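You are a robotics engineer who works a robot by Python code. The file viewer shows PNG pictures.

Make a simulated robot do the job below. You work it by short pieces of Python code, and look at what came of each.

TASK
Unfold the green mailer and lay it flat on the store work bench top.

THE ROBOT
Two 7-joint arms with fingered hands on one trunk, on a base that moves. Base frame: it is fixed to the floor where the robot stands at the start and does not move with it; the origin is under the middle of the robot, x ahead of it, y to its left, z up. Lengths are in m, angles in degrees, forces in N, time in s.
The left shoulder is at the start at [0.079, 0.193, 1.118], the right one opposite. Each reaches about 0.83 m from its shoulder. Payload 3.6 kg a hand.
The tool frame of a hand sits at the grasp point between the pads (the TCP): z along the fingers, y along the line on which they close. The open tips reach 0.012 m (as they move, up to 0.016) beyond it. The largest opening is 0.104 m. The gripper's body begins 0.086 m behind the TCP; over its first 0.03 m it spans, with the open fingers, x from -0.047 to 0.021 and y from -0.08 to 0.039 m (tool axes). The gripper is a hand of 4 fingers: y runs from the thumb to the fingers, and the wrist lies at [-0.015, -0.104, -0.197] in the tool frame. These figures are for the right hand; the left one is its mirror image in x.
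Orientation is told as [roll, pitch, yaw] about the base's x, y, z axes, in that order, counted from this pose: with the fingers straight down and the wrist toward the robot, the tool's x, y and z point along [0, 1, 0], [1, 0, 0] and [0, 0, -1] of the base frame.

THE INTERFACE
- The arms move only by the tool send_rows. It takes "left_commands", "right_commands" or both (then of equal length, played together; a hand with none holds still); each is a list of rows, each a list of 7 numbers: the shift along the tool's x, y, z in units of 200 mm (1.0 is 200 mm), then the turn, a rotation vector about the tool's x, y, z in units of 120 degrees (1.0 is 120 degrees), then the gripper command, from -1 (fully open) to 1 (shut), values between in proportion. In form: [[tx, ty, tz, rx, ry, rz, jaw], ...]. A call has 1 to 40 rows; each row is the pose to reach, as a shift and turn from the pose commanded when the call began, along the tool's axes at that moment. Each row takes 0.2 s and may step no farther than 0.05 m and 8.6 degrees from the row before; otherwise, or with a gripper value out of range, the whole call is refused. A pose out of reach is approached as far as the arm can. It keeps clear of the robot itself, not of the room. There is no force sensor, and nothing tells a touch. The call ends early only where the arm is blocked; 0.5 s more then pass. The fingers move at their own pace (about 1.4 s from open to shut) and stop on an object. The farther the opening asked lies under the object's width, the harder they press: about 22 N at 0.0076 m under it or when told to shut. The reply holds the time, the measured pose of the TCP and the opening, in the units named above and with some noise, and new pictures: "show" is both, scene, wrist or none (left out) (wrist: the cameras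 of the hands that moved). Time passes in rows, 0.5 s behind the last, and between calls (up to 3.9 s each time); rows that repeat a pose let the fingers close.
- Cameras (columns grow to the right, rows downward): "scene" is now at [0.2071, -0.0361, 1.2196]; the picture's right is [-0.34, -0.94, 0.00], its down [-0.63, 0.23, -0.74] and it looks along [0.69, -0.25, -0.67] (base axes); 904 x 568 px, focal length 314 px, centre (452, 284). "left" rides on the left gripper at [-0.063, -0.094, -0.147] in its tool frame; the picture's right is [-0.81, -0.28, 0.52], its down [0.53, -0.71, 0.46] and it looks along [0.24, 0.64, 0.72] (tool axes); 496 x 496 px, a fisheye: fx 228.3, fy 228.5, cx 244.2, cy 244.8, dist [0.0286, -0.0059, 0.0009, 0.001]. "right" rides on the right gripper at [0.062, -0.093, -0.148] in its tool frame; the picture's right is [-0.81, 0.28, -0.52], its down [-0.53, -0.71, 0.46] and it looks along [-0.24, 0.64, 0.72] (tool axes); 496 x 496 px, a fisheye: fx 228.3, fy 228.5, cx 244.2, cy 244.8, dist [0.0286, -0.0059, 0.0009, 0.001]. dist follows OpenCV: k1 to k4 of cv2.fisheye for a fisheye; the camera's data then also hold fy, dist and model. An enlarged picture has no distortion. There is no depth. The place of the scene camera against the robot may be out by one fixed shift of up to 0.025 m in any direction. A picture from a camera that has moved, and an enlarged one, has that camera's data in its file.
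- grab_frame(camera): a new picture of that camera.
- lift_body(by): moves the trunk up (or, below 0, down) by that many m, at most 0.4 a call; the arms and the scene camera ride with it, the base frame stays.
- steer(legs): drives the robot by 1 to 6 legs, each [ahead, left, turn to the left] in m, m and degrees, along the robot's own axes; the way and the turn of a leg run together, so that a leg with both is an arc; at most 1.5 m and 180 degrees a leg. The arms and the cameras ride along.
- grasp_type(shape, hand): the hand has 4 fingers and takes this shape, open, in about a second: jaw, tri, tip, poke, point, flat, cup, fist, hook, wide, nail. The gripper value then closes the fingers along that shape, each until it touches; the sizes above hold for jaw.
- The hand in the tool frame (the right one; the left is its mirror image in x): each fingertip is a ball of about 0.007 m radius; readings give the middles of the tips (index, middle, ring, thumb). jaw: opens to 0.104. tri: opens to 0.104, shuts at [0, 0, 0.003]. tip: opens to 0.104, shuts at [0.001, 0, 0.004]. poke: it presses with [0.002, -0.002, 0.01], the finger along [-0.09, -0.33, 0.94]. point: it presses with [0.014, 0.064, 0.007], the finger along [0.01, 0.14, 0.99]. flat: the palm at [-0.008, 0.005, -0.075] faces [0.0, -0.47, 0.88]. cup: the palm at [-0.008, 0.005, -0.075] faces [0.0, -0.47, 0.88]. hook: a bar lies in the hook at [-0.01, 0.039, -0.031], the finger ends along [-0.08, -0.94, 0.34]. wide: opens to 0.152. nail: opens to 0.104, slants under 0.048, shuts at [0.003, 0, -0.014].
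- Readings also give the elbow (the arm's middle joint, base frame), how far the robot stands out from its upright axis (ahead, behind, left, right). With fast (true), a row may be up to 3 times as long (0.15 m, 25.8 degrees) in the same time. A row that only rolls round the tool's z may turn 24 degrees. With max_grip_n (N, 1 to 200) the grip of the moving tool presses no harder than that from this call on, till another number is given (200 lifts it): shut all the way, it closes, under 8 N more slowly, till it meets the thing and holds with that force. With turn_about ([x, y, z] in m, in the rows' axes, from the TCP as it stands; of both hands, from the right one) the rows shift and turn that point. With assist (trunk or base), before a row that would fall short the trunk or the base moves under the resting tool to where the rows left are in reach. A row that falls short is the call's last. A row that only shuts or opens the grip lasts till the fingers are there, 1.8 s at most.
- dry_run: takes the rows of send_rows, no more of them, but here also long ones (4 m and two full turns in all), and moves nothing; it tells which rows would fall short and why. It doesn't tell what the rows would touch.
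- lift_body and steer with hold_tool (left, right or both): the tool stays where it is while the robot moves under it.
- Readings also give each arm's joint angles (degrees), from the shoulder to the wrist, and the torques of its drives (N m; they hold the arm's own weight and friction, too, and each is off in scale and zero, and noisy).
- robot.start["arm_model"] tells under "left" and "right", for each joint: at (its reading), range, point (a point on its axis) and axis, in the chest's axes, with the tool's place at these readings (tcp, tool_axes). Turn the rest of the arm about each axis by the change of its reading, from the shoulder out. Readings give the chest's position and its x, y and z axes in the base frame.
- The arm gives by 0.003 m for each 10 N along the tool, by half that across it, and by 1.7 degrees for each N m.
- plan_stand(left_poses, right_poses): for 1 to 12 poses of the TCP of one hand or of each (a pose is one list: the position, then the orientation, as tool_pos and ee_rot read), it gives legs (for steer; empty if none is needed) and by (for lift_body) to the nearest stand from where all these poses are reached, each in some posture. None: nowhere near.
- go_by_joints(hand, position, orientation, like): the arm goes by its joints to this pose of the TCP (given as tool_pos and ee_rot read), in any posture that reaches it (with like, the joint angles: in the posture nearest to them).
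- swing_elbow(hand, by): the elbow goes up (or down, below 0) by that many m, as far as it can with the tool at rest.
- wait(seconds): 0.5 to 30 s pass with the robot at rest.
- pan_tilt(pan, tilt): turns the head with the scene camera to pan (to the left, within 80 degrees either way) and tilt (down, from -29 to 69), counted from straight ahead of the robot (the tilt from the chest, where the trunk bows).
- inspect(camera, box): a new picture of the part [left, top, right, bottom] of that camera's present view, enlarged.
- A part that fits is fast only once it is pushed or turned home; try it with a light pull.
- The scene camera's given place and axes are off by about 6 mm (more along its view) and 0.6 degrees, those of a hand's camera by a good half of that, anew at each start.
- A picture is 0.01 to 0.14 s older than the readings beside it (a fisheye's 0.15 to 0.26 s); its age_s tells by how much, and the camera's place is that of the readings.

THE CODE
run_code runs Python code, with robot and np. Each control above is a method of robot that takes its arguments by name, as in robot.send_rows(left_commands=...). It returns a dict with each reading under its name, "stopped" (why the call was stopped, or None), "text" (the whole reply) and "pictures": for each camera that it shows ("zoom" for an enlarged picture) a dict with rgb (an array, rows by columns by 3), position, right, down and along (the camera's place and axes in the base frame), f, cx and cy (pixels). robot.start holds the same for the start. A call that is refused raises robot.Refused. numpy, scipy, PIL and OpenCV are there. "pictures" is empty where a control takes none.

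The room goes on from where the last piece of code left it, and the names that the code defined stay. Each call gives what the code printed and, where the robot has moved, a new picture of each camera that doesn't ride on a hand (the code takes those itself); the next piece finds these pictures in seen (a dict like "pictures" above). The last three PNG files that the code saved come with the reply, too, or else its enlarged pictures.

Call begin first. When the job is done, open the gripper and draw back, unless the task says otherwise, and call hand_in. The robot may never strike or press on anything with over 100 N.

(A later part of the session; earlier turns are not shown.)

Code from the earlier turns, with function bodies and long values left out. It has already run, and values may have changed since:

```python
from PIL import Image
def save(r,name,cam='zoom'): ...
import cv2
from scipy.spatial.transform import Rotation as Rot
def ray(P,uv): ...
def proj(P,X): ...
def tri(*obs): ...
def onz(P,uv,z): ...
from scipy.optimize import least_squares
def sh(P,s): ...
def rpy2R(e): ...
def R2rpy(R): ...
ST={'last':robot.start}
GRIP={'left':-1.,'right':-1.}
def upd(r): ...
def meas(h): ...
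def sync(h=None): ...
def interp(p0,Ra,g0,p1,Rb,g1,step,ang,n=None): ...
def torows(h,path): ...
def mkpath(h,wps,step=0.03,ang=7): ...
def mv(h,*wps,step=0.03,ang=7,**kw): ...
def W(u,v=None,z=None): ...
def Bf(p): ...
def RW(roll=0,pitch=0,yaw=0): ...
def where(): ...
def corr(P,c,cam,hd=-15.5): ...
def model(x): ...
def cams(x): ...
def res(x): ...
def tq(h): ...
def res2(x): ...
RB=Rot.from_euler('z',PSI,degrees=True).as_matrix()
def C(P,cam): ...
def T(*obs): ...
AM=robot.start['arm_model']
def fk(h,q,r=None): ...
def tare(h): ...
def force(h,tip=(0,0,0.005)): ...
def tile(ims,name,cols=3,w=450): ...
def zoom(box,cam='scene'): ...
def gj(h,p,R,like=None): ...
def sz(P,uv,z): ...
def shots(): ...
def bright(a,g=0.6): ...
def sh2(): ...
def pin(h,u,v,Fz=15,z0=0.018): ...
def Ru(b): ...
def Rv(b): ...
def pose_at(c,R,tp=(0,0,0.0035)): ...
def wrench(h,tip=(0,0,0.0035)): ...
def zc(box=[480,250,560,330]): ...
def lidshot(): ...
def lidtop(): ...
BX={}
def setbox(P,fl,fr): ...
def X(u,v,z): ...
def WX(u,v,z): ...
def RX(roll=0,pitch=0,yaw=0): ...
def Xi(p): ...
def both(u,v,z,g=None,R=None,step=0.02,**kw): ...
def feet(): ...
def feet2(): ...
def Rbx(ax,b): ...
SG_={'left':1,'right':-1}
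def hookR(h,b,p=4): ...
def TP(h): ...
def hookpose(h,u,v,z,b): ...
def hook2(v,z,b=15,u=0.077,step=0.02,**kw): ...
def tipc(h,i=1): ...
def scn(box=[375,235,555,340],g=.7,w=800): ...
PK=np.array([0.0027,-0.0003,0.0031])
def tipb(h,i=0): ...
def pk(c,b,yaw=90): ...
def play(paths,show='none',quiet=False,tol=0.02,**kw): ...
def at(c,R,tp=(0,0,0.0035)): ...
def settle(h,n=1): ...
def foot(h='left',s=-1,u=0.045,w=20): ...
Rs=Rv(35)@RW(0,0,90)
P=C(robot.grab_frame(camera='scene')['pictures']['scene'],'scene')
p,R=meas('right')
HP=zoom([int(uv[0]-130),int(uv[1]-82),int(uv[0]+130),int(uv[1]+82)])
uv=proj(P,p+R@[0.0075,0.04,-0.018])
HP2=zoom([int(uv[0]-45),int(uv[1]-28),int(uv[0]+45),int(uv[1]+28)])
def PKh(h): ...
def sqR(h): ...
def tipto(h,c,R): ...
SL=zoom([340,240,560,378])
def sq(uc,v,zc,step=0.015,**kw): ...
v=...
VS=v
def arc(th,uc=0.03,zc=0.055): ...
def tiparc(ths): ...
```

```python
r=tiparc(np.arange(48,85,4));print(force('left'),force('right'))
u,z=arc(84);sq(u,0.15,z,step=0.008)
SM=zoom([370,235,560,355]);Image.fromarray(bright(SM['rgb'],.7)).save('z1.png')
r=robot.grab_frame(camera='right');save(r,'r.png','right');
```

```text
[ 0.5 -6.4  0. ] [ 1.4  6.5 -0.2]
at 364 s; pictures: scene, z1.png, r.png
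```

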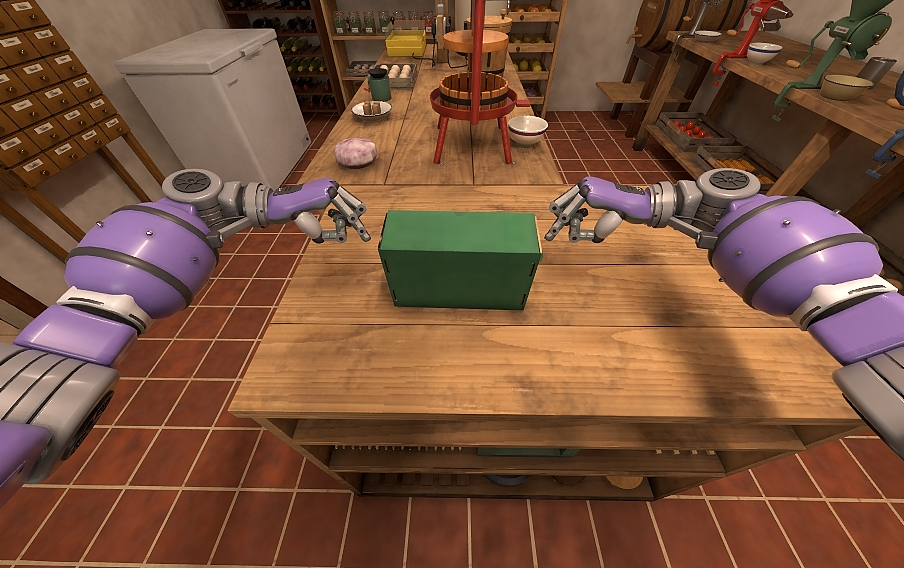

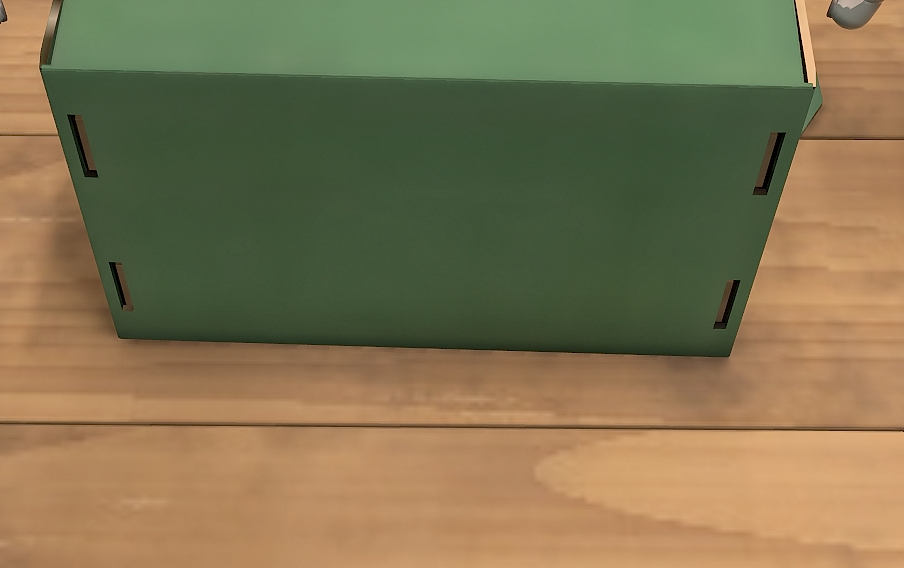

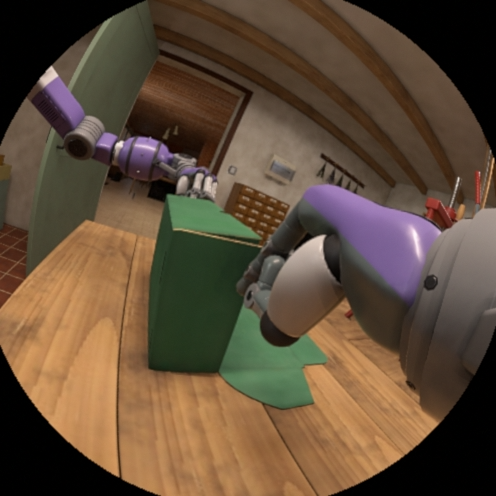

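```python
a=zoom([378,252,402,276]);b=zoom([518,256,542,280])
c=zoom([140,215,190,300],'right')
tile([bright(a['rgb'][:,168:736],.6),bright(b['rgb'][:,168:736],.6),bright(cv2.resize(c['rgb'],(568,568)),.6)],'t.png',3,600)
for n,uv,z in (('BL',(118,338),.001),('BR',(730,356),.001),('TL',(40,68),.155),('TR',(815,87),.155)): print(n,sz(SM,uv,z))
```

```text
BL [0.0911 0.0809 0.001 ]
BR [ 0.0843 -0.1577  0.001 ]
TL [0.0766 0.081  0.155 ]
TR [ 0.0694 -0.1564  0.155 ]
at 364 s; pictures: t.png
```

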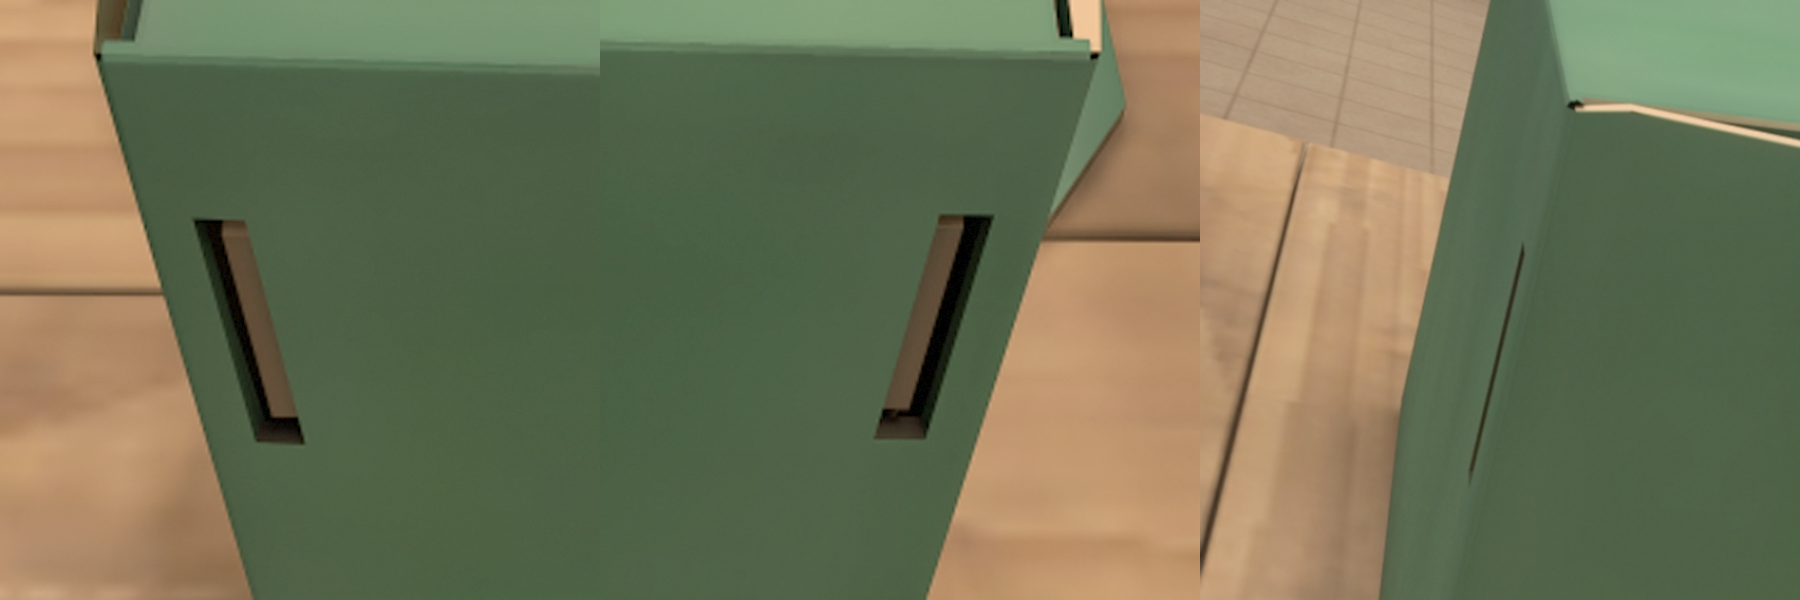

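```python
r=play({'left':mkpath('left',[(W(0.10,0.17,0.20),None),(W(0.03,0.2,0.22),RW(0,0,-50))]),'right':mkpath('right',[(W(0.08,-0.24,0.2),None),(W(-0.03,-0.2,0.25),RW(0,0,80))])},quiet=True)
r=upd(robot.grasp_type(shape='tip',hand='right'));GRIP['right']=-1
r=upd(robot.grasp_type(shape='hook',hand='left'));GRIP['left']=-1
r=mv('right',(W(-0.05,-0.05,0.28),Rv(37)@RW(0,0,90),1));settle('right');r=upd(robot.wait(seconds=1))
print(r['right_fingertips'],r['left_fingertips'])
P=C(robot.grab_frame(camera='scene')['pictures']['scene'],'scene');p,R=meas('right')
uv=proj(P,p+R@[0.005,0.0,-0.005]);HP2=zoom([int(uv[0]-45),int(uv[1]-28),int(uv[0]+45),int(uv[1]+28)]);Image.fromarray(bright(HP2['rgb'],.7)).save('z2.png')
print(R.T@(P['position']-p),proj(C(HP2,'scene'),p+R@np.array(r['right_fingertips'][0])),proj(C(HP2,'scene'),p+R@(np.array(r['right_fingertips'][0])+[0,0,0.01])))
```

```text
right err [ 1.8 -0.3  2.4] mm 0.4 deg gap 0.0488 q [105.5, 29.9, -59.9, 85.4, 126.6, -95.2, -12.8]
[[0.0016, 0.0058, 0.0052], [-0.0087, -0.0041, -0.0472], [-0.0251, -0.0061, -0.0551], [0.0003, -0.0116, 0.0034]] [[-0.0075, 0.0343, -0.016], [0.0113, 0.0371, -0.0099], [0.0278, 0.0315, -0.0162], [-0.0494, 0.0485, -0.0412]]
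[ 0.2832  0.0168 -0.0171] [386.2899 400.0427] [384.2015 512.0978]
at 373 s; pictures: scene, z2.png
```

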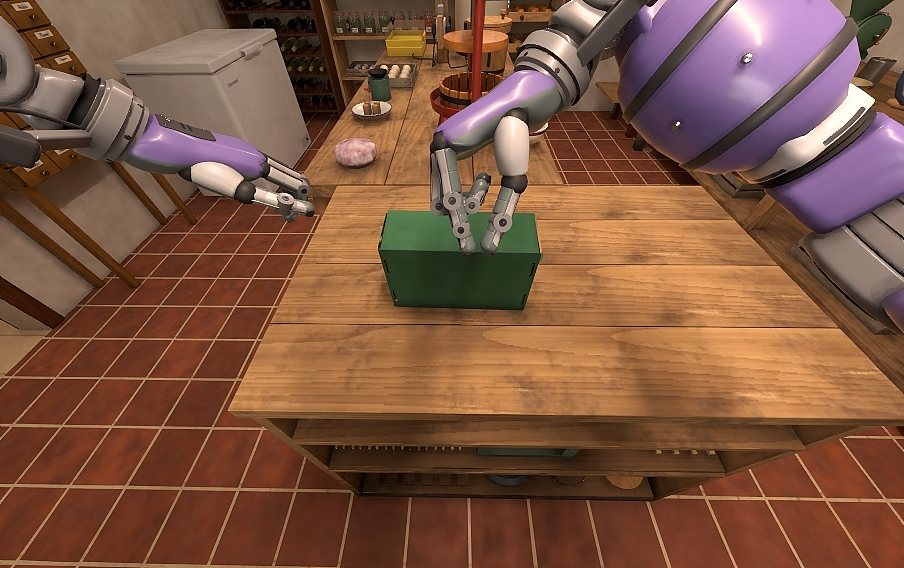

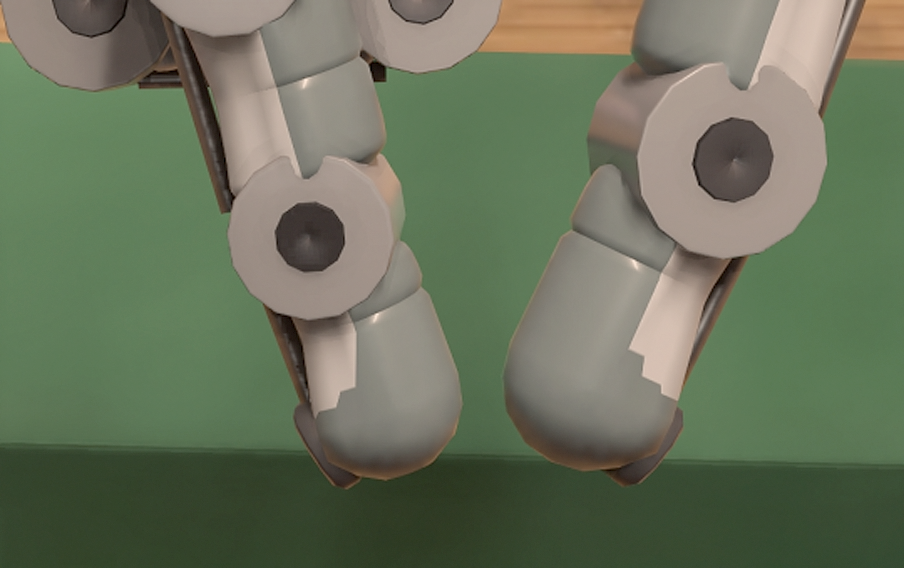

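```python
r=mv('right',(W(-0.04,-0.25,0.22),RW(0,-20,50)),quiet=True)
SN=zoom([370,200,555,316]);Image.fromarray(bright(SN['rgb'],.7)).save('z1.png')
r=robot.grab_frame(camera='right');save(r,'r.png','right');
```

```text
at 375 s; pictures: scene, z1.png, r.png
```

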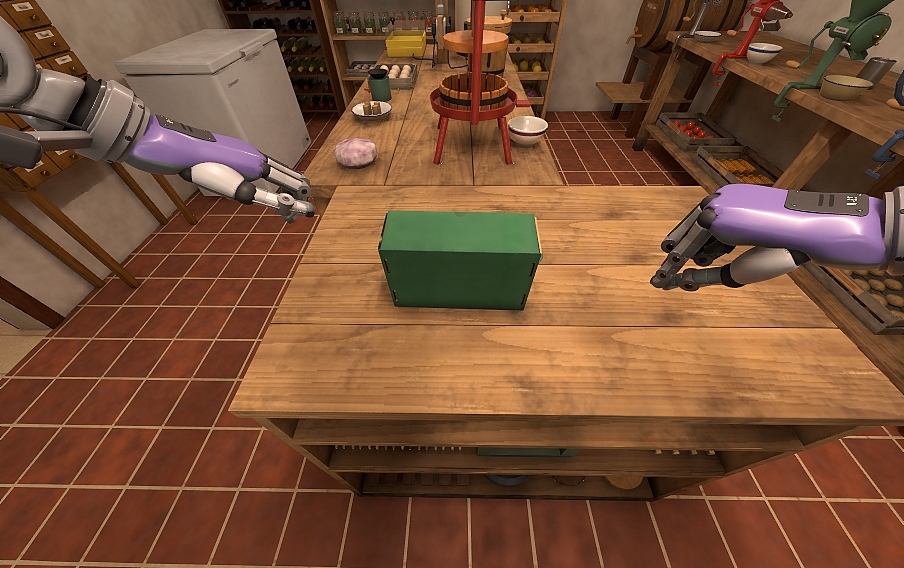

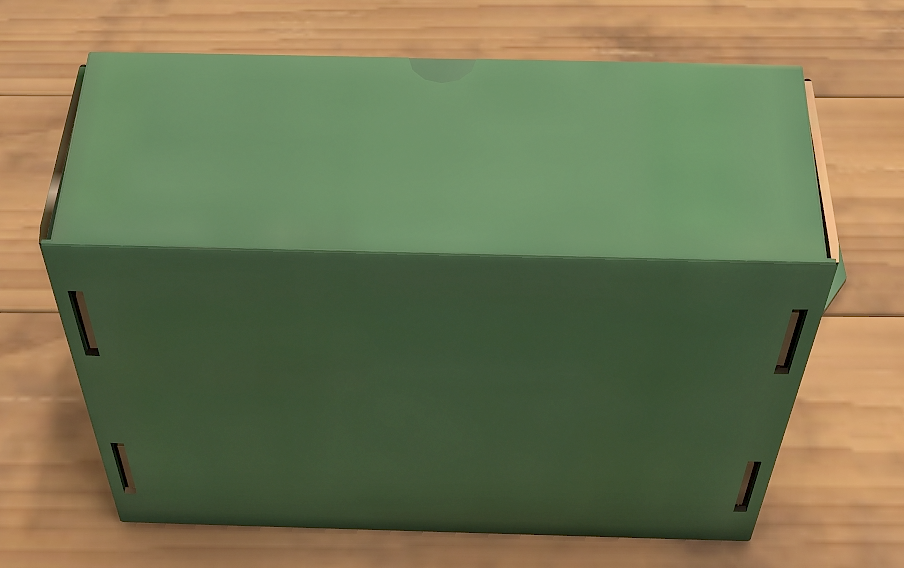

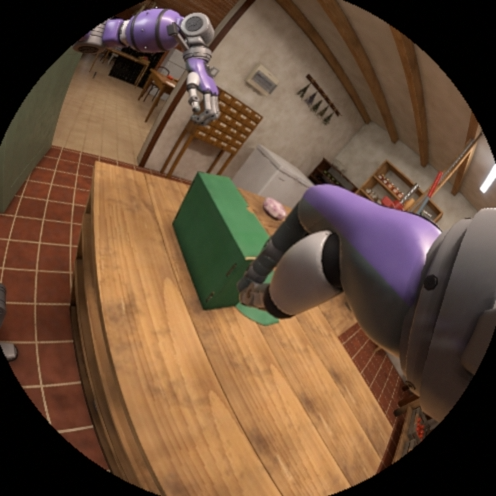

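```python
def bray(P,uv,cam='scene'):
    o,d=ray(C(P,cam),uv);return Bf(o),RB.T@d
def onplane(P,uv,p0,n,cam='scene'):
    o,d=bray(P,uv,cam);return o+d*((p0-o)@n)/(d@n)
bl=sz(SN,(121,521),.001);br=sz(SN,(750,540),.001);tl=sz(SN,(40,242),.155);tr=sz(SN,(837,263),.155)
ev=(bl+tl-br-tr);ev/=np.linalg.norm(ev);eu=(tl+tr-bl-br);eu-=ev*(eu@ev);eu/=np.linalg.norm(eu);en=np.cross(ev,eu)
print(bl,br,tl,tr,ev,eu,en)
for n,uv in (('R top in',(793,310)),('R top out',(807,310)),('R bot in',(774,374)),('R bot out',(789,374)),('L top in',(83,292)),('L top out',(68,292)),('L bot in',(100,356)),('L bot out',(86,355))):
    p=onplane(SN,uv,br,en);print(n,p,(p-br)@ev,(p-br)@eu)
def oncyl(P,uv,p0,ax,rad):
    o,d=bray(P,uv);oo=o-p0;oo=oo-ax*(oo@ax);dd=d-ax*(d@ax);t=np.roots([dd@dd,2*oo@dd,oo@oo-rad**2]).real;return [o+ti*d for ti in sorted(t)]
print(oncyl(SN,(802,67),tr,ev,0.078),oncyl(SN,(90,52),tr,ev,0.078))
rim=oncyl(SN,(802,67),tr,ev,0.078)[1]
```

```text
[0.0913 0.0805 0.001 ] [ 0.0843 -0.1574  0.001 ] [0.0771 0.0809 0.155 ] [ 0.0694 -0.1559  0.155 ] [0.031  0.9995 0.    ] [-0.0942  0.0029  0.9955] [ 0.9951 -0.0309  0.0943]
R top in [ 0.0721 -0.1475  0.133 ] 0.009532287380418555 0.13259624395195954
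R top out [ 0.072  -0.1517  0.1332] 0.005312374842306679 0.13276841648953444
R bot in [ 0.0751 -0.1476  0.1013] 0.009487884947198608 0.10076886526420208
R bot out [ 0.075  -0.1524  0.1015] 0.0047211360574603975 0.10098528999775509
L top in [0.079  0.0718 0.1327] 0.22896037687311335 0.13227809697670692
L top out [0.0791 0.0766 0.1325] 0.233710457547839 0.1320900424457047
L bot in [0.082  0.0718 0.1009] 0.2290358933260568 0.10039244831240454
L bot out [0.0821 0.0764 0.1013] 0.23361303284526602 0.1007155304849084
[array([ 0.058 , -0.1294,  0.232 ]), array([ 0.146 , -0.1552,  0.1697])] [array([0.0636, 0.0517, 0.232 ]), array([0.1532, 0.0749, 0.1698])]
at 375 s; pictures: none, as the robot has not moved
```

```python
CR=np.array([-0.0075,0.050,-0.040])
Rh=RW(0,-10,-1.8)
def hk(c): return (W(c)-Rh@CR,Rh)
rimc=np.array([0.1467,-0.134,0.169])
r=mv('left',hk(rimc+[0.0,0.15,0.08]),hk(rimc+[0.04,0,0.06]));print(settle('left'))
r=mv('left',hk(rimc+[0.04,0,0.0]),hk(rimc+[0.012,0,0.0]),step=0.015)
NC=np.array([0.0016,0.0096,0.0126])
def pokeR(a=27):
    a=np.radians(a);z=np.cos(a)*en+np.sin(a)*ev;y=np.sin(a)*en-np.cos(a)*ev;return RB@np.array([eu,y,z]).T
Rk=pokeR()
slot=br+ev*0.0072+eu*0.124
def nk(c): return (W(c)-Rk@NC,Rk)
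r=mv('right',nk(slot+[-0.07,-0.10,0.03]),nk(slot-0.02*en));print(settle('right'))
Image.fromarray(bright(zoom([490,190,590,310])['rgb'],.7)).save('z1.png')
r=robot.grab_frame(camera='right');save(r,'r.png','right');r=robot.grab_frame(camera='left');save(r,'l.png','left');
```

```text
left err [-0.1 -1.  -1.9] mm 0.4 deg gap 0.0397 q [98.1, 0.4, -67.2, 82.4, 23.5, -90.2, 63.6]
[-0.001   0.0007  0.0002]
left err [0.9 2.7 1.8] mm 0.4 deg gap 0.0397 q [91.0, 3.7, -71.5, 89.7, 17.8, -89.4, 69.2]
EXTRA {'right hand out of reach, approached as far as the arm can': 'row 8 (row 8: joint 3, 5 at its end (1 is at the shoulder); short by 0.005 m and 6.0 degrees)'}
['right hand out of reach, approached as far as the arm can: row 8 (row 8: joint 3, 5 at its end (1 is at the shoulder); short by 0.005 m and 6.0 degrees)']
right err [-93.8 -79.9  72.1] mm 73.7 deg gap 0.0 q [153.4, 113.1, -147.1, 133.6, 165.0, -2.9, -68.9]
STOP None {'right': (array([-0.0292, -0.2493,  0.1916]), array([ 0.0377, -0.1459,  0.1195]))}
Traceback (most recent call last):
  File "code63", line 14, in <module>
    r=mv('right',nk(slot+[-0.07,-0.10,0.03]),nk(slot-0.02*en));print(settle('right'))
  File "code5", line 48, in mv
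    return play({h:mkpath(h,wps,step,ang)},**kw)
  File "code49", line 25, in play
    raise RuntimeError('move fell short')
RuntimeError: move fell short
at 383 s; pictures: scene
```

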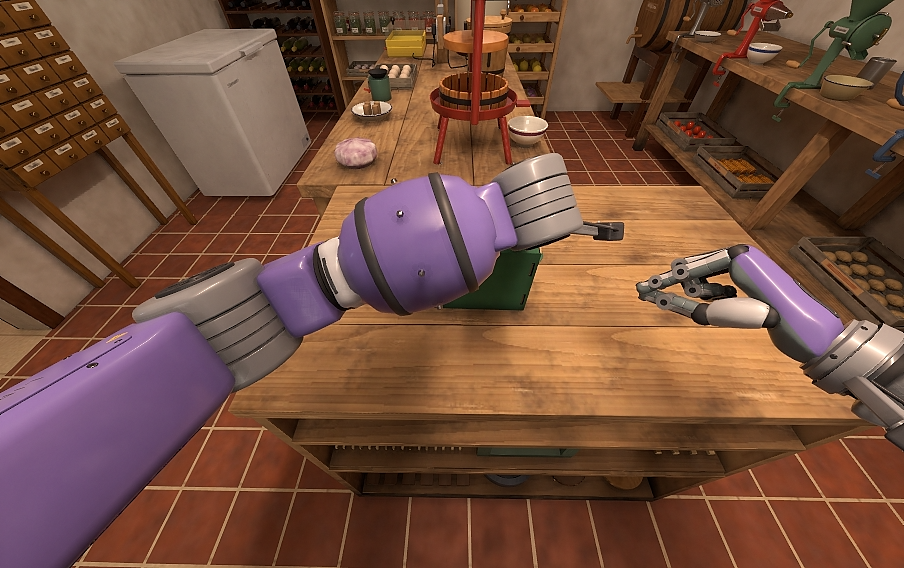

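```python
def ik(h,p,R,q0,r=None,w=0.002):
    lo,hi=np.array(AM[h]['range']).T
    def f(q):
        P,A,pp,RR,_=fk(h,q,r);return np.r_[(pp-p)*100,Rot.from_matrix(RR.T@R).as_rotvec()*20,w*(q-q0)]
    s=least_squares(f,np.clip(q0,lo+2,hi-2),bounds=(lo+1,hi-1));P,A,pp,RR,_=fk(h,s.x,r)
    return s.x,np.linalg.norm(s.fun[:6]),Bf(P[3]),Bf(P[5])
where()
p,R=nk(slot-0.02*en)
for q0 in ([0,20,0,110,0,0,0],[-20,30,20,110,-40,30,0],[20,40,-20,110,60,-30,-60],[40,60,-40,110,90,30,-90],[0,20,0,110,120,30,-120],[0,30,0,110,-120,-30,120]):
    q,e,el,wr=ik('right',p,R,np.array(q0,float));print(q.round(),round(e,3),el,wr)
```

```text
left [ 0.1168 -0.1227  0.1231] [ -0.1 -10.4  -1.7] elbow [-0.1102  0.165   0.2347]
right [-0.0292 -0.2493  0.1916] [ 41.7 -37.8   0.6] elbow [-0.4532 -0.5147  0.2788]
[  6. -22.  -1. 118.  69.   3.   1.] 0.025 [-0.4704 -0.1031  0.0833] [-0.1829 -0.1355  0.0832]
[  6. -22.  -1. 118.  68.   3.   2.] 0.039 [-0.4704 -0.1031  0.0833] [-0.1829 -0.1355  0.083 ]
[  6. -12.  -7. 118.  89.  14. -14.] 0.002 [-0.4714 -0.1513  0.0683] [-0.1829 -0.1355  0.0836]
[ 18.  21. -33. 118. 103.  51.  -7.] 0.002 [-0.4098 -0.3142  0.0658] [-0.1829 -0.1355  0.0836]
[  9.  -0. -15. 118.  95.  27. -13.] 0.006 [-0.4614 -0.21    0.0584] [-0.1829 -0.1355  0.0836]
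[  8.  -1. -15. 118. -86. -26. 167.] 0.001 [-0.4622 -0.2074  0.0586] [-0.1829 -0.1357  0.0834]
at 383 s; pictures: none, as the robot has not moved
```

```python
qa=np.array(ST['last']['right_joint angles'])
pg,Rg=nk(np.array([-0.02,-0.32,0.17]))
qb,e,el,wr=ik('right',pg,Rg,np.array([18,30,-33,118,103,51,-7.]));print(qb.round(),e,el)
for t in np.linspace(0,1,9):
    P,A,pp,RR,_=fk('right',qa+(qb-qa)*t);print(round(t,2),Bf(pp),Bf(P[5]),Bf(P[3]))
```

```text
[-14.  44.   1. 135. 111.  43.  12.] 0.0013131344690357407 [-0.51   -0.4377  0.1741]
0.0 [-0.0318 -0.2487  0.1908] [-0.1968 -0.3932  0.2352] [-0.4563 -0.5132  0.2797]
0.12 [-0.0257 -0.2599  0.1771] [-0.1882 -0.3939  0.2527] [-0.4328 -0.5273  0.331 ]
0.25 [-0.0159 -0.2328  0.1693] [-0.1701 -0.3703  0.2551] [-0.3891 -0.5317  0.354 ]
0.38 [-0.0103 -0.1809  0.1657] [-0.1562 -0.3326  0.2416] [-0.3443 -0.5277  0.3432]
0.5 [-0.0103 -0.1286  0.1717] [-0.1541 -0.2932  0.2196] [-0.3169 -0.5171  0.3038]
0.62 [-0.0079 -0.1037  0.1869] [-0.1633 -0.2644  0.1964] [-0.3201 -0.5017  0.2496]
0.75 [ 0.0005 -0.1269  0.1975] [-0.1813 -0.2551  0.1739] [-0.358  -0.4829  0.1986]
0.88 [ 0.0002 -0.2028  0.189 ] [-0.2099 -0.2696  0.1508] [-0.4257 -0.4616  0.1689]
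1.0 [-0.0353 -0.3167  0.1669] [-0.2559 -0.3063  0.1309] [-0.51   -0.4377  0.1741]
at 383 s; pictures: none, as the robot has not moved
```

```python
r=mv('right',(W(0.02,-0.43,0.20),None))
pg,Rg=nk(np.array([0.03,-0.43,0.17]))
qb,e,el,wr=ik('right',pg,Rg,np.array([10,40,-20,110,103,51,-7.]));print(qb.round(),e,el)
r=gj('right',pg,Rg,qb);where();print(settle('right'))
r=mv('right',nk(slot+[-0.04,-0.10,0.0]),nk(slot-0.02*en));print(settle('right'));where()
Image.fromarray(bright(zoom([490,190,590,310])['rgb'],.7)).save('z1.png')
r=robot.grab_frame(camera='right');save(r,'r.png','right');r=robot.grab_frame(camera='left');save(r,'l.png','left');
```

```text
right err [-1.3  0.3  1.7] mm 0.2 deg gap 0.0 q [165.6, 111.1, -143.4, 95.5, 160.1, -38.8, -58.4]
[-10.  45.  16. 119. 111.  25.  26.] 0.0015874918731489226 [-0.4897 -0.4483  0.177 ]
Traceback (most recent call last):
  File "code66", line 5, in <module>
    r=gj('right',pg,Rg,qb);where();print(settle('right'))
  File "code19", line 5, in gj
    r=upd(robot.go_by_joints(hand=h,position=list(p),orientation=list(R2rpy(R)),**kw));print(r['stopped'],r[h+'_joint angles']);CMD[h]=(np.array(p),R);return r
          ~~~~~~~~~~~~~~~~~~^^^^^^^^^^^^^^^^^^^^^^^^^^^^^^^^^^^^^^^^^^^^^^^^^^^^^^^^^
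Refused: it found no way there; nothing moved
at 385 s; pictures: scene
```

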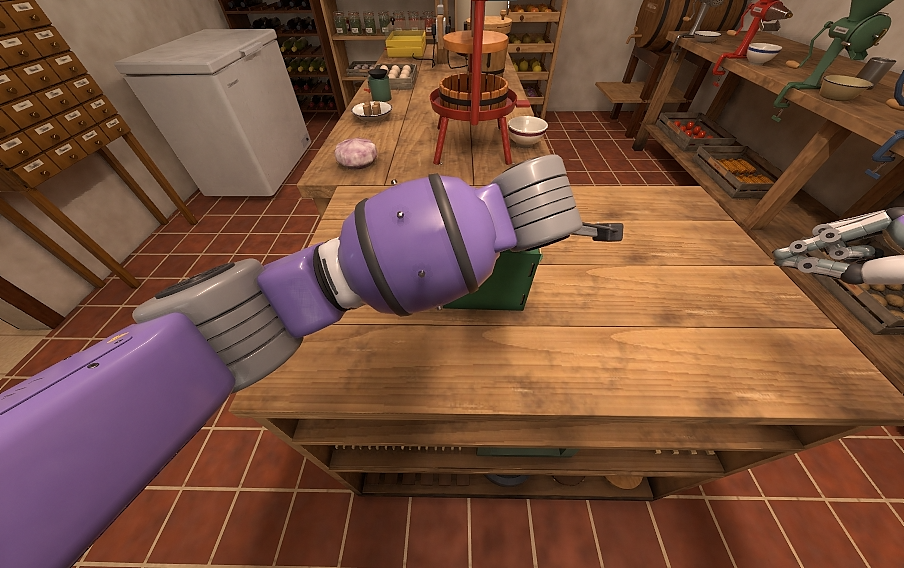

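```python
qa=np.array(ST['last']['right_joint angles']);pa,Ra=meas('right')
stages=[]
for t in (0.25,0.5,0.75,1.0):
    q0=qa+(qb-qa)*t
    P,A,pp,RR,_=fk('right',q0)
    q,e,el,wr=ik('right',W(0.02,-0.42,0.2),RR,q0,w=0.01);print(t,Bf(pp),q.round(),round(e,3),el);stages.append((W(0.02,-0.42,0.2),RR,q))
for p,R,q in stages:
    try: r=gj('right',p,R,q)
    except robot.Refused as e: print('refused',e)
where()
```

```text
0.25 [ 0.0691 -0.3983  0.2231] [ 125.  103. -110.  105.  153.  -26.  -47.] 0.018 [-0.4249 -0.5304  0.3501]
0.5 [ 0.1102 -0.2542  0.2049] [ 149.  103. -133.   96.  163.  -37.  -48.] 0.19 [-0.4149 -0.5287  0.3218]
0.75 [ 0.1045 -0.2291  0.1972] [  3.  47.  32. 100. 135. -37. -11.] 0.03 [-0.4408 -0.46    0.1719]
1.0 [ 0.0147 -0.4267  0.1669] [-13.  52.  18. 124. 122.  31.  19.] 0.02 [-0.4801 -0.4723  0.2048]
None [129.5, 103.5, -113.4, 104.4, 151.3, -26.4, -45.9]
None [146.8, 102.7, -130.6, 96.1, 165.1, -37.1, -49.6]
None [-6.0, 57.1, 29.6, 99.5, 160.2, -30.8, -28.6]
refused it found no way there; nothing moved
left [ 0.1153 -0.1243  0.1217] [ -0.1 -10.1  -1.7] elbow [-0.1083  0.163   0.2401]
right [ 0.0205 -0.4202  0.1993] [ 79.2 -17.2 -27. ] elbow [-0.4476 -0.4929  0.218 ]
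at 393 s; pictures: scene
```

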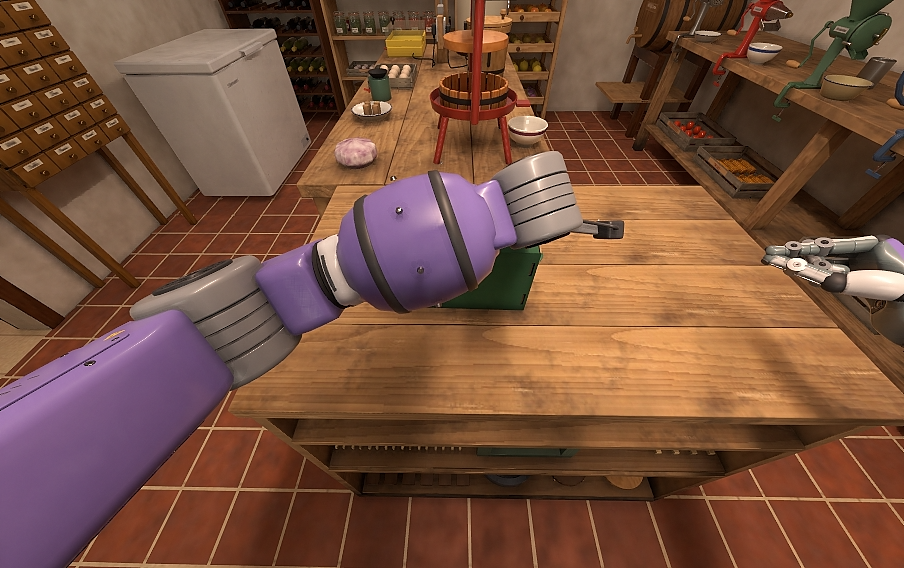

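```python
r=upd(robot.swing_elbow(hand='right',by=-0.12));print(r['right_joint angles']);sync('right')
def dry(h,*wps,**kw):
    path=mkpath(h,wps,0.06,12)[:40];d=robot.dry_run(**{h+'_commands':torows(h,path)});print(d['text'][:500]);return d
d=dry('right',nk(np.array([0.0,-0.33,0.15])),nk(slot+[-0.04,-0.10,0.0]),nk(slot-0.02*en))
```

```text
[19.5, 30.7, 41.6, 99.5, 107.1, -56.5, 5.5]
every row is in reach
right fingertips at the last pose, as now bent (base frame): [[0.523, -0.351, 0.941], [0.464, -0.358, 0.925], [0.457, -0.357, 0.908], [0.522, -0.347, 0.935]]
at 394 s; pictures: scene
```

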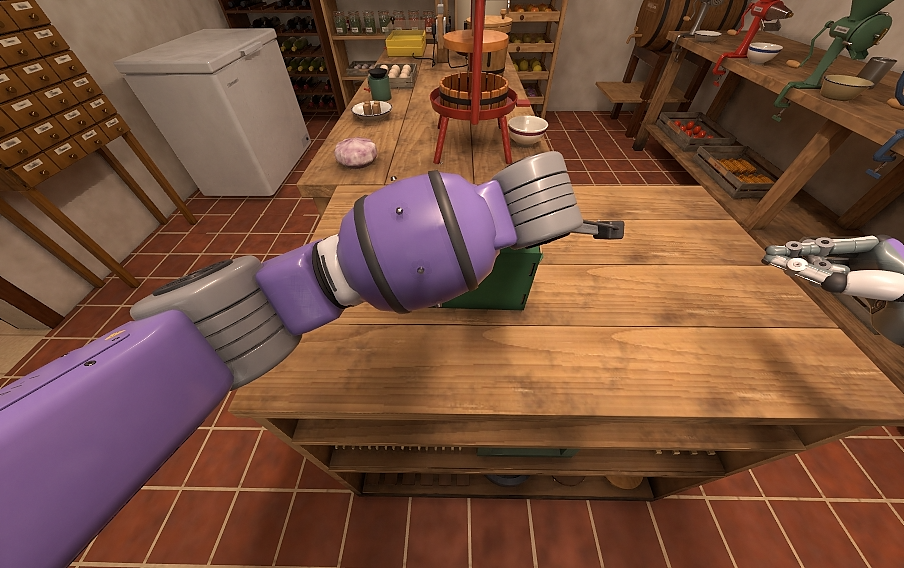

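```python
r=mv('right',nk(np.array([0.0,-0.33,0.15])),nk(slot+[-0.04,-0.10,0.0]),nk(slot-0.02*en));print(settle('right'),settle('left'));where()
Image.fromarray(bright(zoom([490,235,590,310])['rgb'],.7)).save('z1.png')
r=robot.grab_frame(camera='right');save(r,'r.png','right');r=robot.grab_frame(camera='left');save(r,'l.png','left');
```

```text
right err [ 3.  -0.5 -0.9] mm 0.8 deg gap 0.0 q [14.1, 13.1, -26.0, 117.4, 98.8, 42.6, -8.5]
[-0.002  -0.0012 -0.0012] [ 0.0003 -0.0002  0.0011]
left [ 0.117  -0.1252  0.122 ] [ -0.1 -10.1  -1.7] elbow [-0.1119  0.1629  0.2361]
right [ 0.0364 -0.1473  0.118 ] [ 95.1  -2.1 -64.9] elbow [-0.4348 -0.2802  0.0593]
at 399 s; pictures: scene, z1.png, r.png, l.png
```

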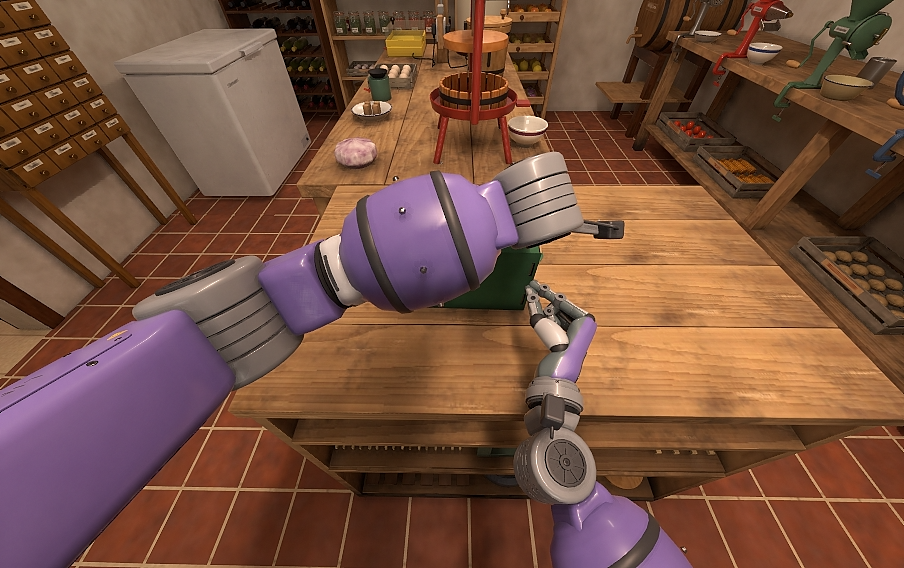

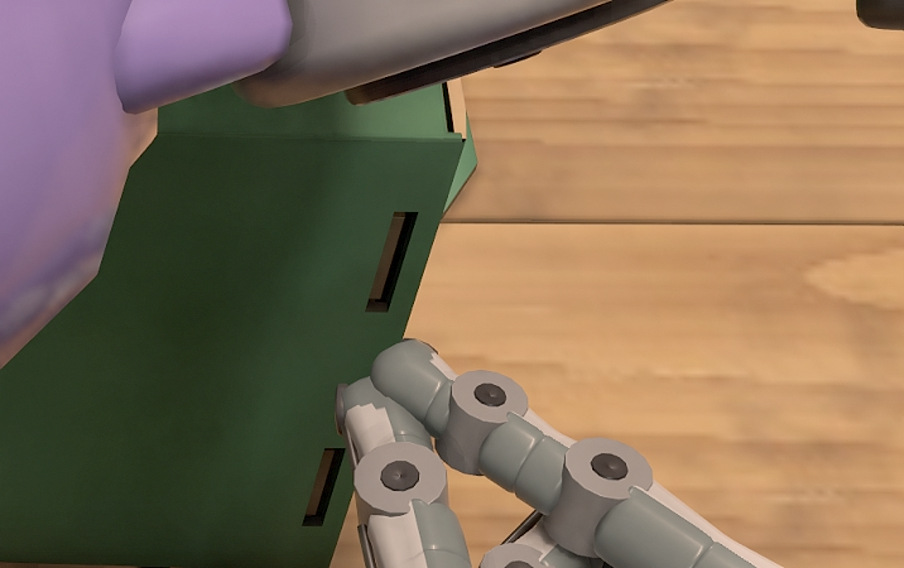

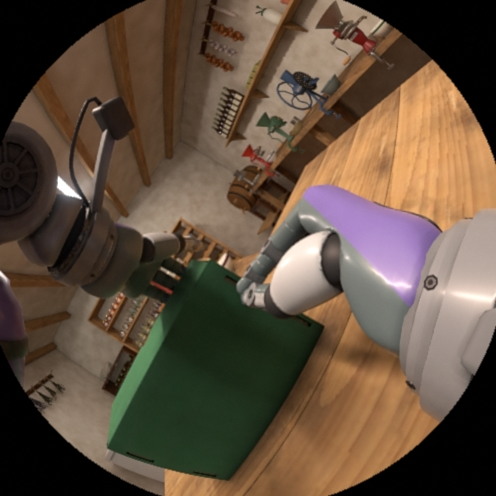

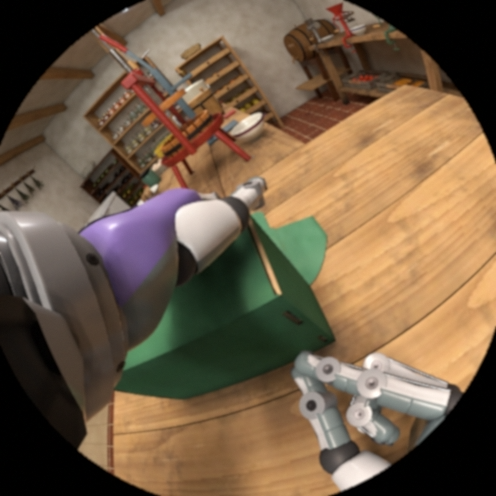

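```python
r=mv('right',nk(slot-0.004*en),step=0.008);print(r['right_fingertips'])
def look(h,c,w=20,g=.7):
    P=C(robot.grab_frame(camera=h)['pictures'][h],h);uv=proj(P,W(c))
    if h=='scene': return bright(cv2.resize(zoom([int(uv[0]-w),int(uv[1]-w),int(uv[0]+w),int(uv[1]+w)])['rgb'][:,168:736],(496,496)),g)
    return bright(zoom([int(uv[0]-w),int(uv[1]-w),int(uv[0]+w),int(uv[1]+w)],h)['rgb'],g)
def slotv(c): return [look('left',c,20),look('scene',c,15),look('right',c,20)]
tile(slotv(slot),'t.png',3,600)
```

```text
right err [-0.6 -1.1  0.4] mm 0.4 deg gap 0.0 q [16.1, 12.9, -25.2, 116.6, 101.3, 41.6, -9.5]
[[0.0016, 0.0006, 0.003], [-0.0093, -0.0013, -0.0579], [-0.025, -0.0047, -0.066], [-0.0059, -0.0045, 0.0018]]
at 400 s; pictures: scene, t.png
```

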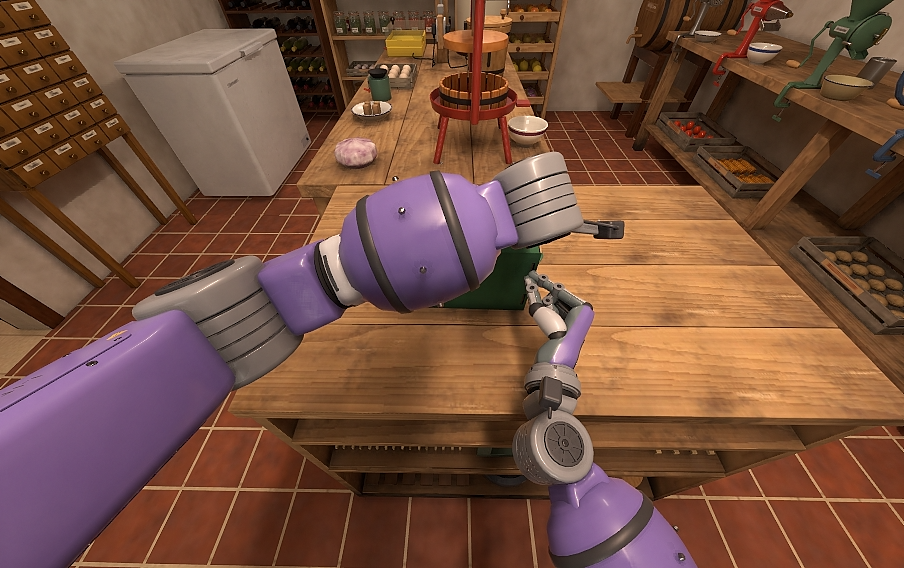

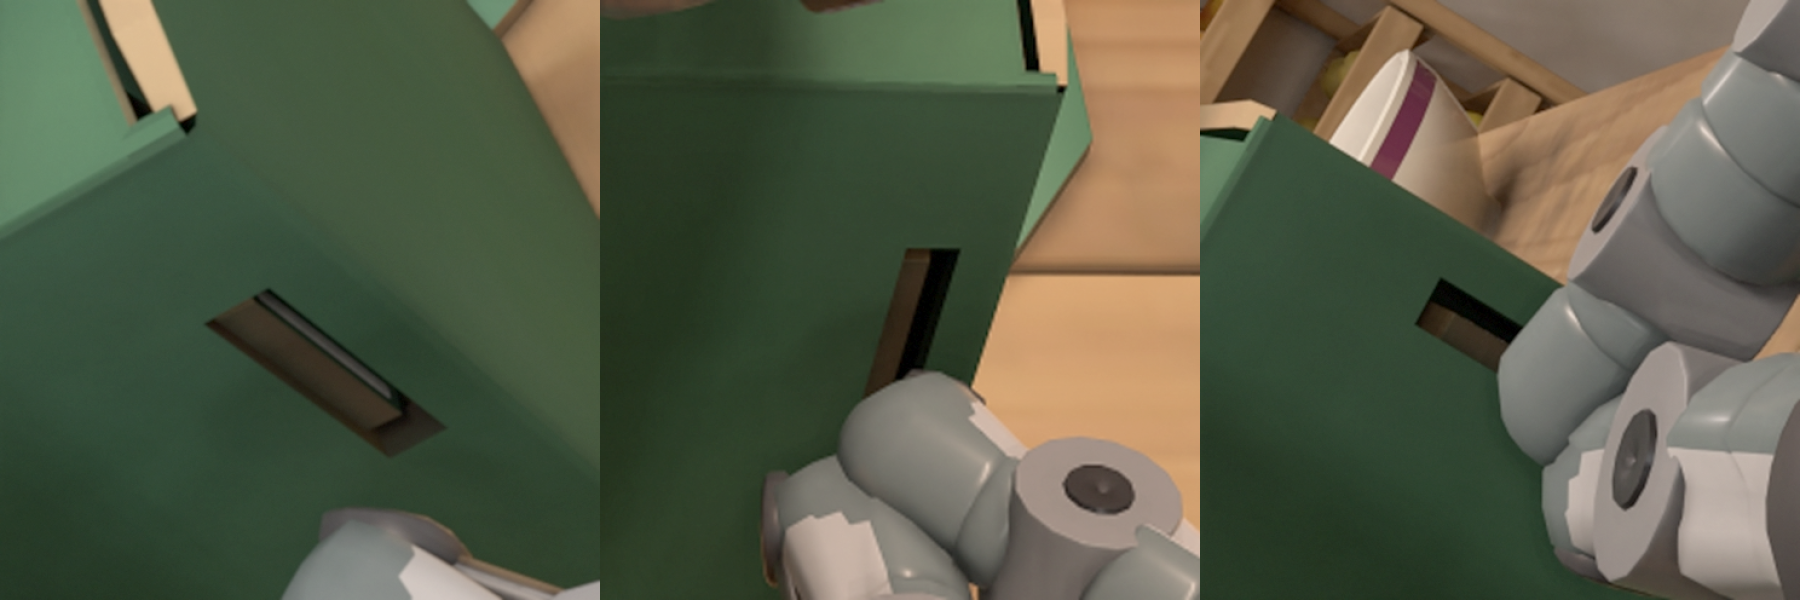

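```python
r=mv('right',nk(slot-0.012*en),quiet=True)
r=mv('right',(None,None,0.8),quiet=True);r=upd(robot.wait(seconds=2));print(r['right_fingertips'])
NC=np.array(r['right_fingertips'][0])+[0,0.0039,0.0073]
Rk=pokeR(29)
r=mv('right',nk(slot-0.008*en),quiet=True);print(settle('right'));tare('right');tare('left')
def nailpos(h='right'):
    p,R=meas(h);c=Bf(p+R@(np.array(ST['last'][h+'_fingertips'][0])+[0,0.0039,0.0073]));return np.array([(c-br)@en,(c-br)@ev,(c-br)@eu])
r=mv('right',nk(slot-0.002*en),quiet=True);print(nailpos())
ims=slotv(slot)
for d in (0.008,0.004,0.0,-0.003):
    r=mv('left',hk(rimc+[d,0,0]),quiet=True);print(d,force('left',CR),force('right',NC),nailpos(),r['left_fingertips'][0])
    if force('left',CR)[0]<-2.5: break
ims+=slotv(slot);tile(ims,'t.png',3,600)
```

```text
[[0.0011, 0.0126, 0.0032], [-0.0091, -0.004, -0.0473], [-0.0247, -0.0069, -0.0549], [-0.0002, -0.013, 0.0028]]
[-0.0007  0.0008  0.0012]
[-0.0027  0.0079  0.1261]
0.008 [-0.3  0.5  0.4] [-0.1  0.2  0.1] [-0.0027  0.008   0.1258] [-0.0081, 0.033, -0.0164]
0.004 [ 0.4  0.1 -0.6] [0.7 0.2 0.1] [-0.0028  0.008   0.1258] [-0.0081, 0.033, -0.0164]
0.0 [ 0.5 -0.2 -1. ] [-0.1  0.2  0.5] [-0.0027  0.0085  0.1257] [-0.0081, 0.033, -0.0164]
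-0.003 [-3.3 -0.3  0.1] [1.6 0.8 0.2] [-0.0039  0.0098  0.1255] [-0.0079, 0.0338, -0.0159]
at 408 s; pictures: scene, t.png
```

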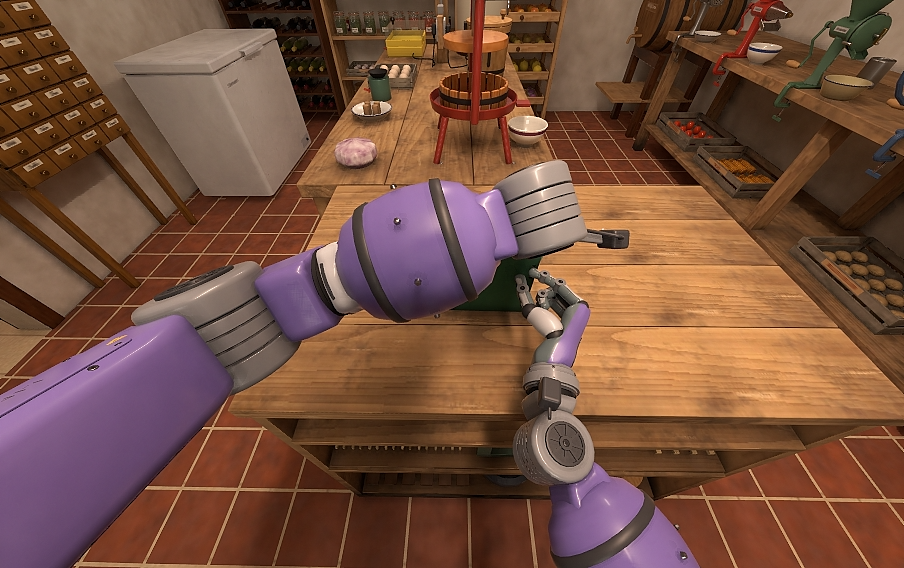

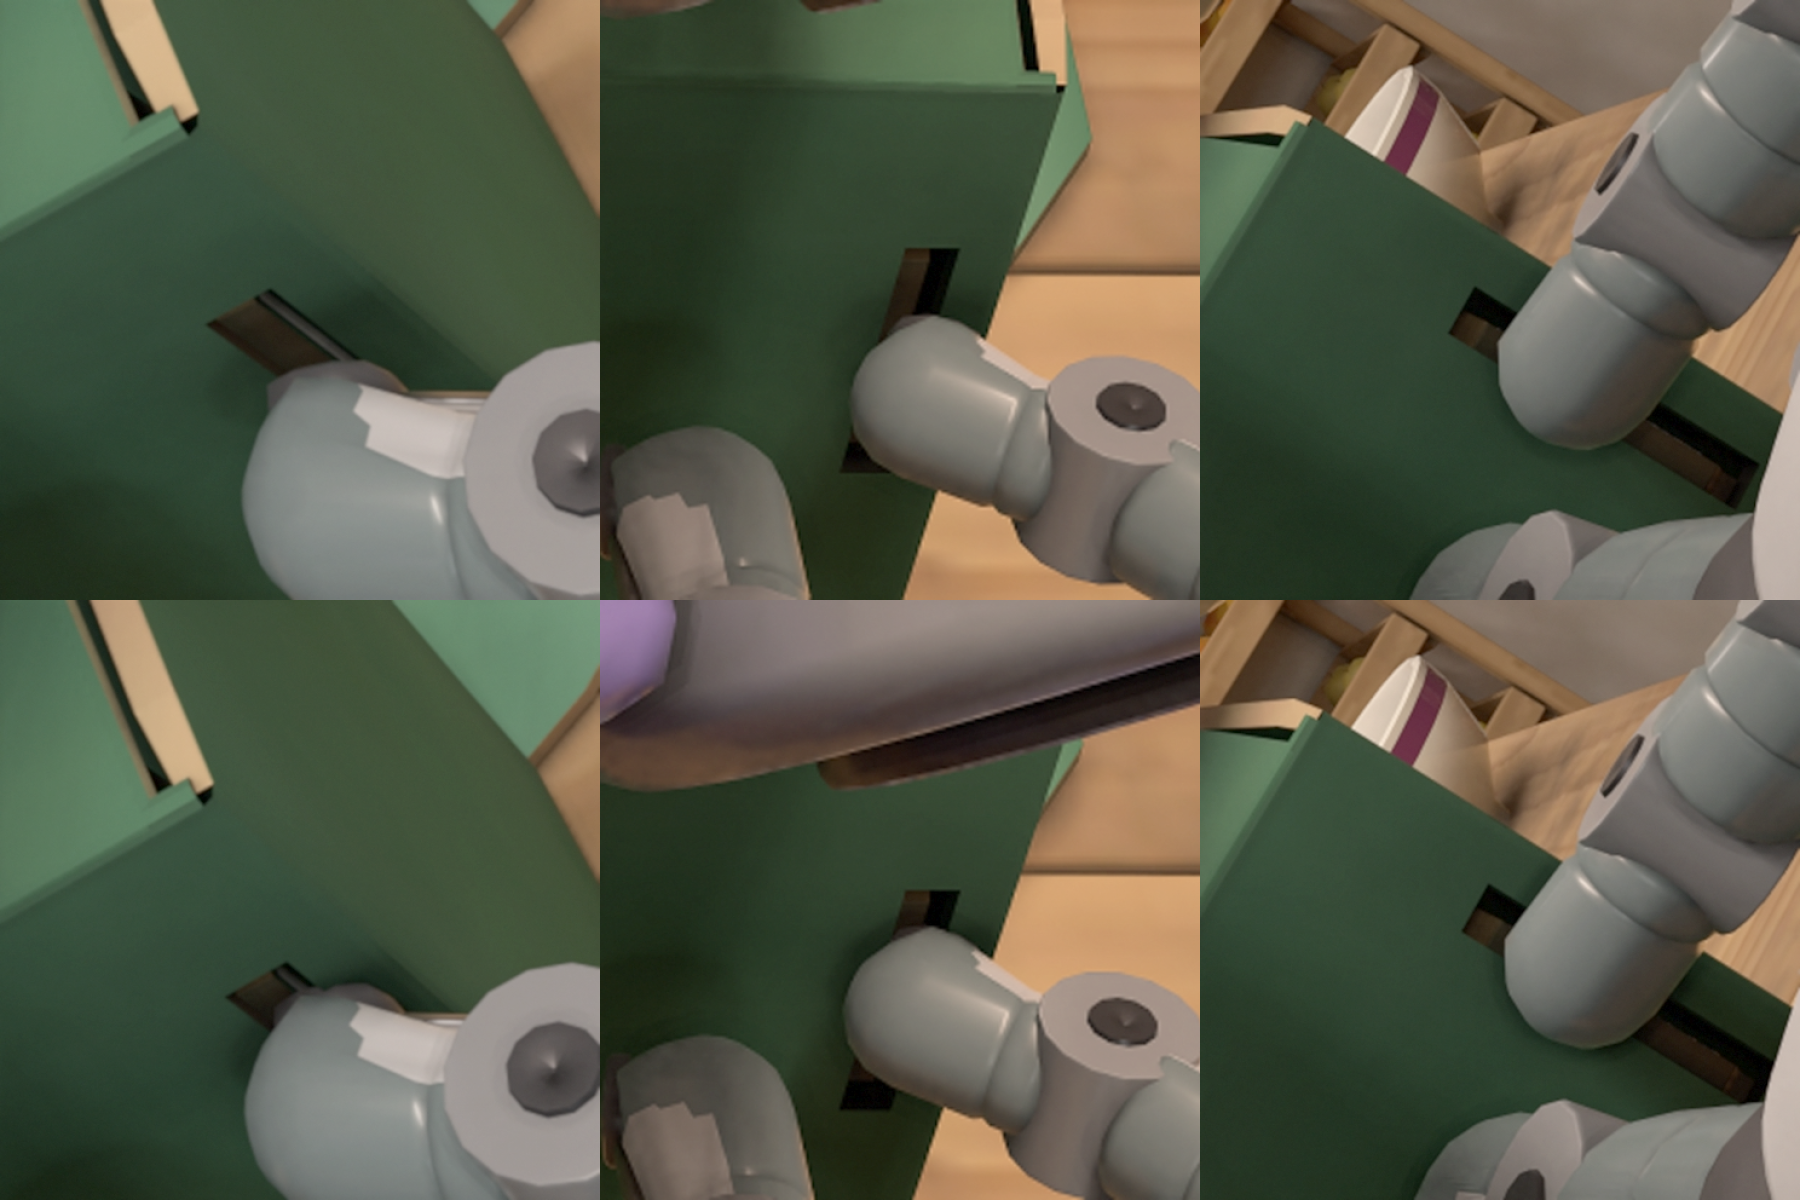

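```python
dl=rimc-slot;dl/=np.linalg.norm(dl);print(dl)
def squeeze(s,lat=0.0):
    r=play({'left':mkpath('left',[hk(rimc+[-0.003,0,0]-dl*s)]),'right':mkpath('right',[nk(slot-0.002*en+dl*s*0.7+ev*lat)])},quiet=True)
    Fr=force('right',NC);print(round(s,4),force('left',CR),Fr,nailpos(),r['right_fingertips'][0]);return Fr
ims=[]
for s in (0.0015,0.003,0.0045):
    Fr=squeeze(s);ims+=slotv(slot)
    if Fr[0]>15: break
tile(ims,'t.png',3,500)
```

```text
[0.8421 0.1806 0.5082]
0.0015 [-2.  -0.8 -0.5] [2.9 0.9 1.2] [-0.0026  0.0076  0.126 ] [0.0011, 0.0125, 0.004]
0.003 [-3.6 -1.  -2.5] [3.7 1.2 2.3] [-0.0014  0.0077  0.1244] [0.0011, 0.0125, 0.004]
0.0045 [-6.  -1.9 -3.1] [6.2 1.8 3.1] [-0.0019  0.0096  0.1244] [0.0015, 0.0105, 0.0046]
at 410 s; pictures: scene, t.png
```

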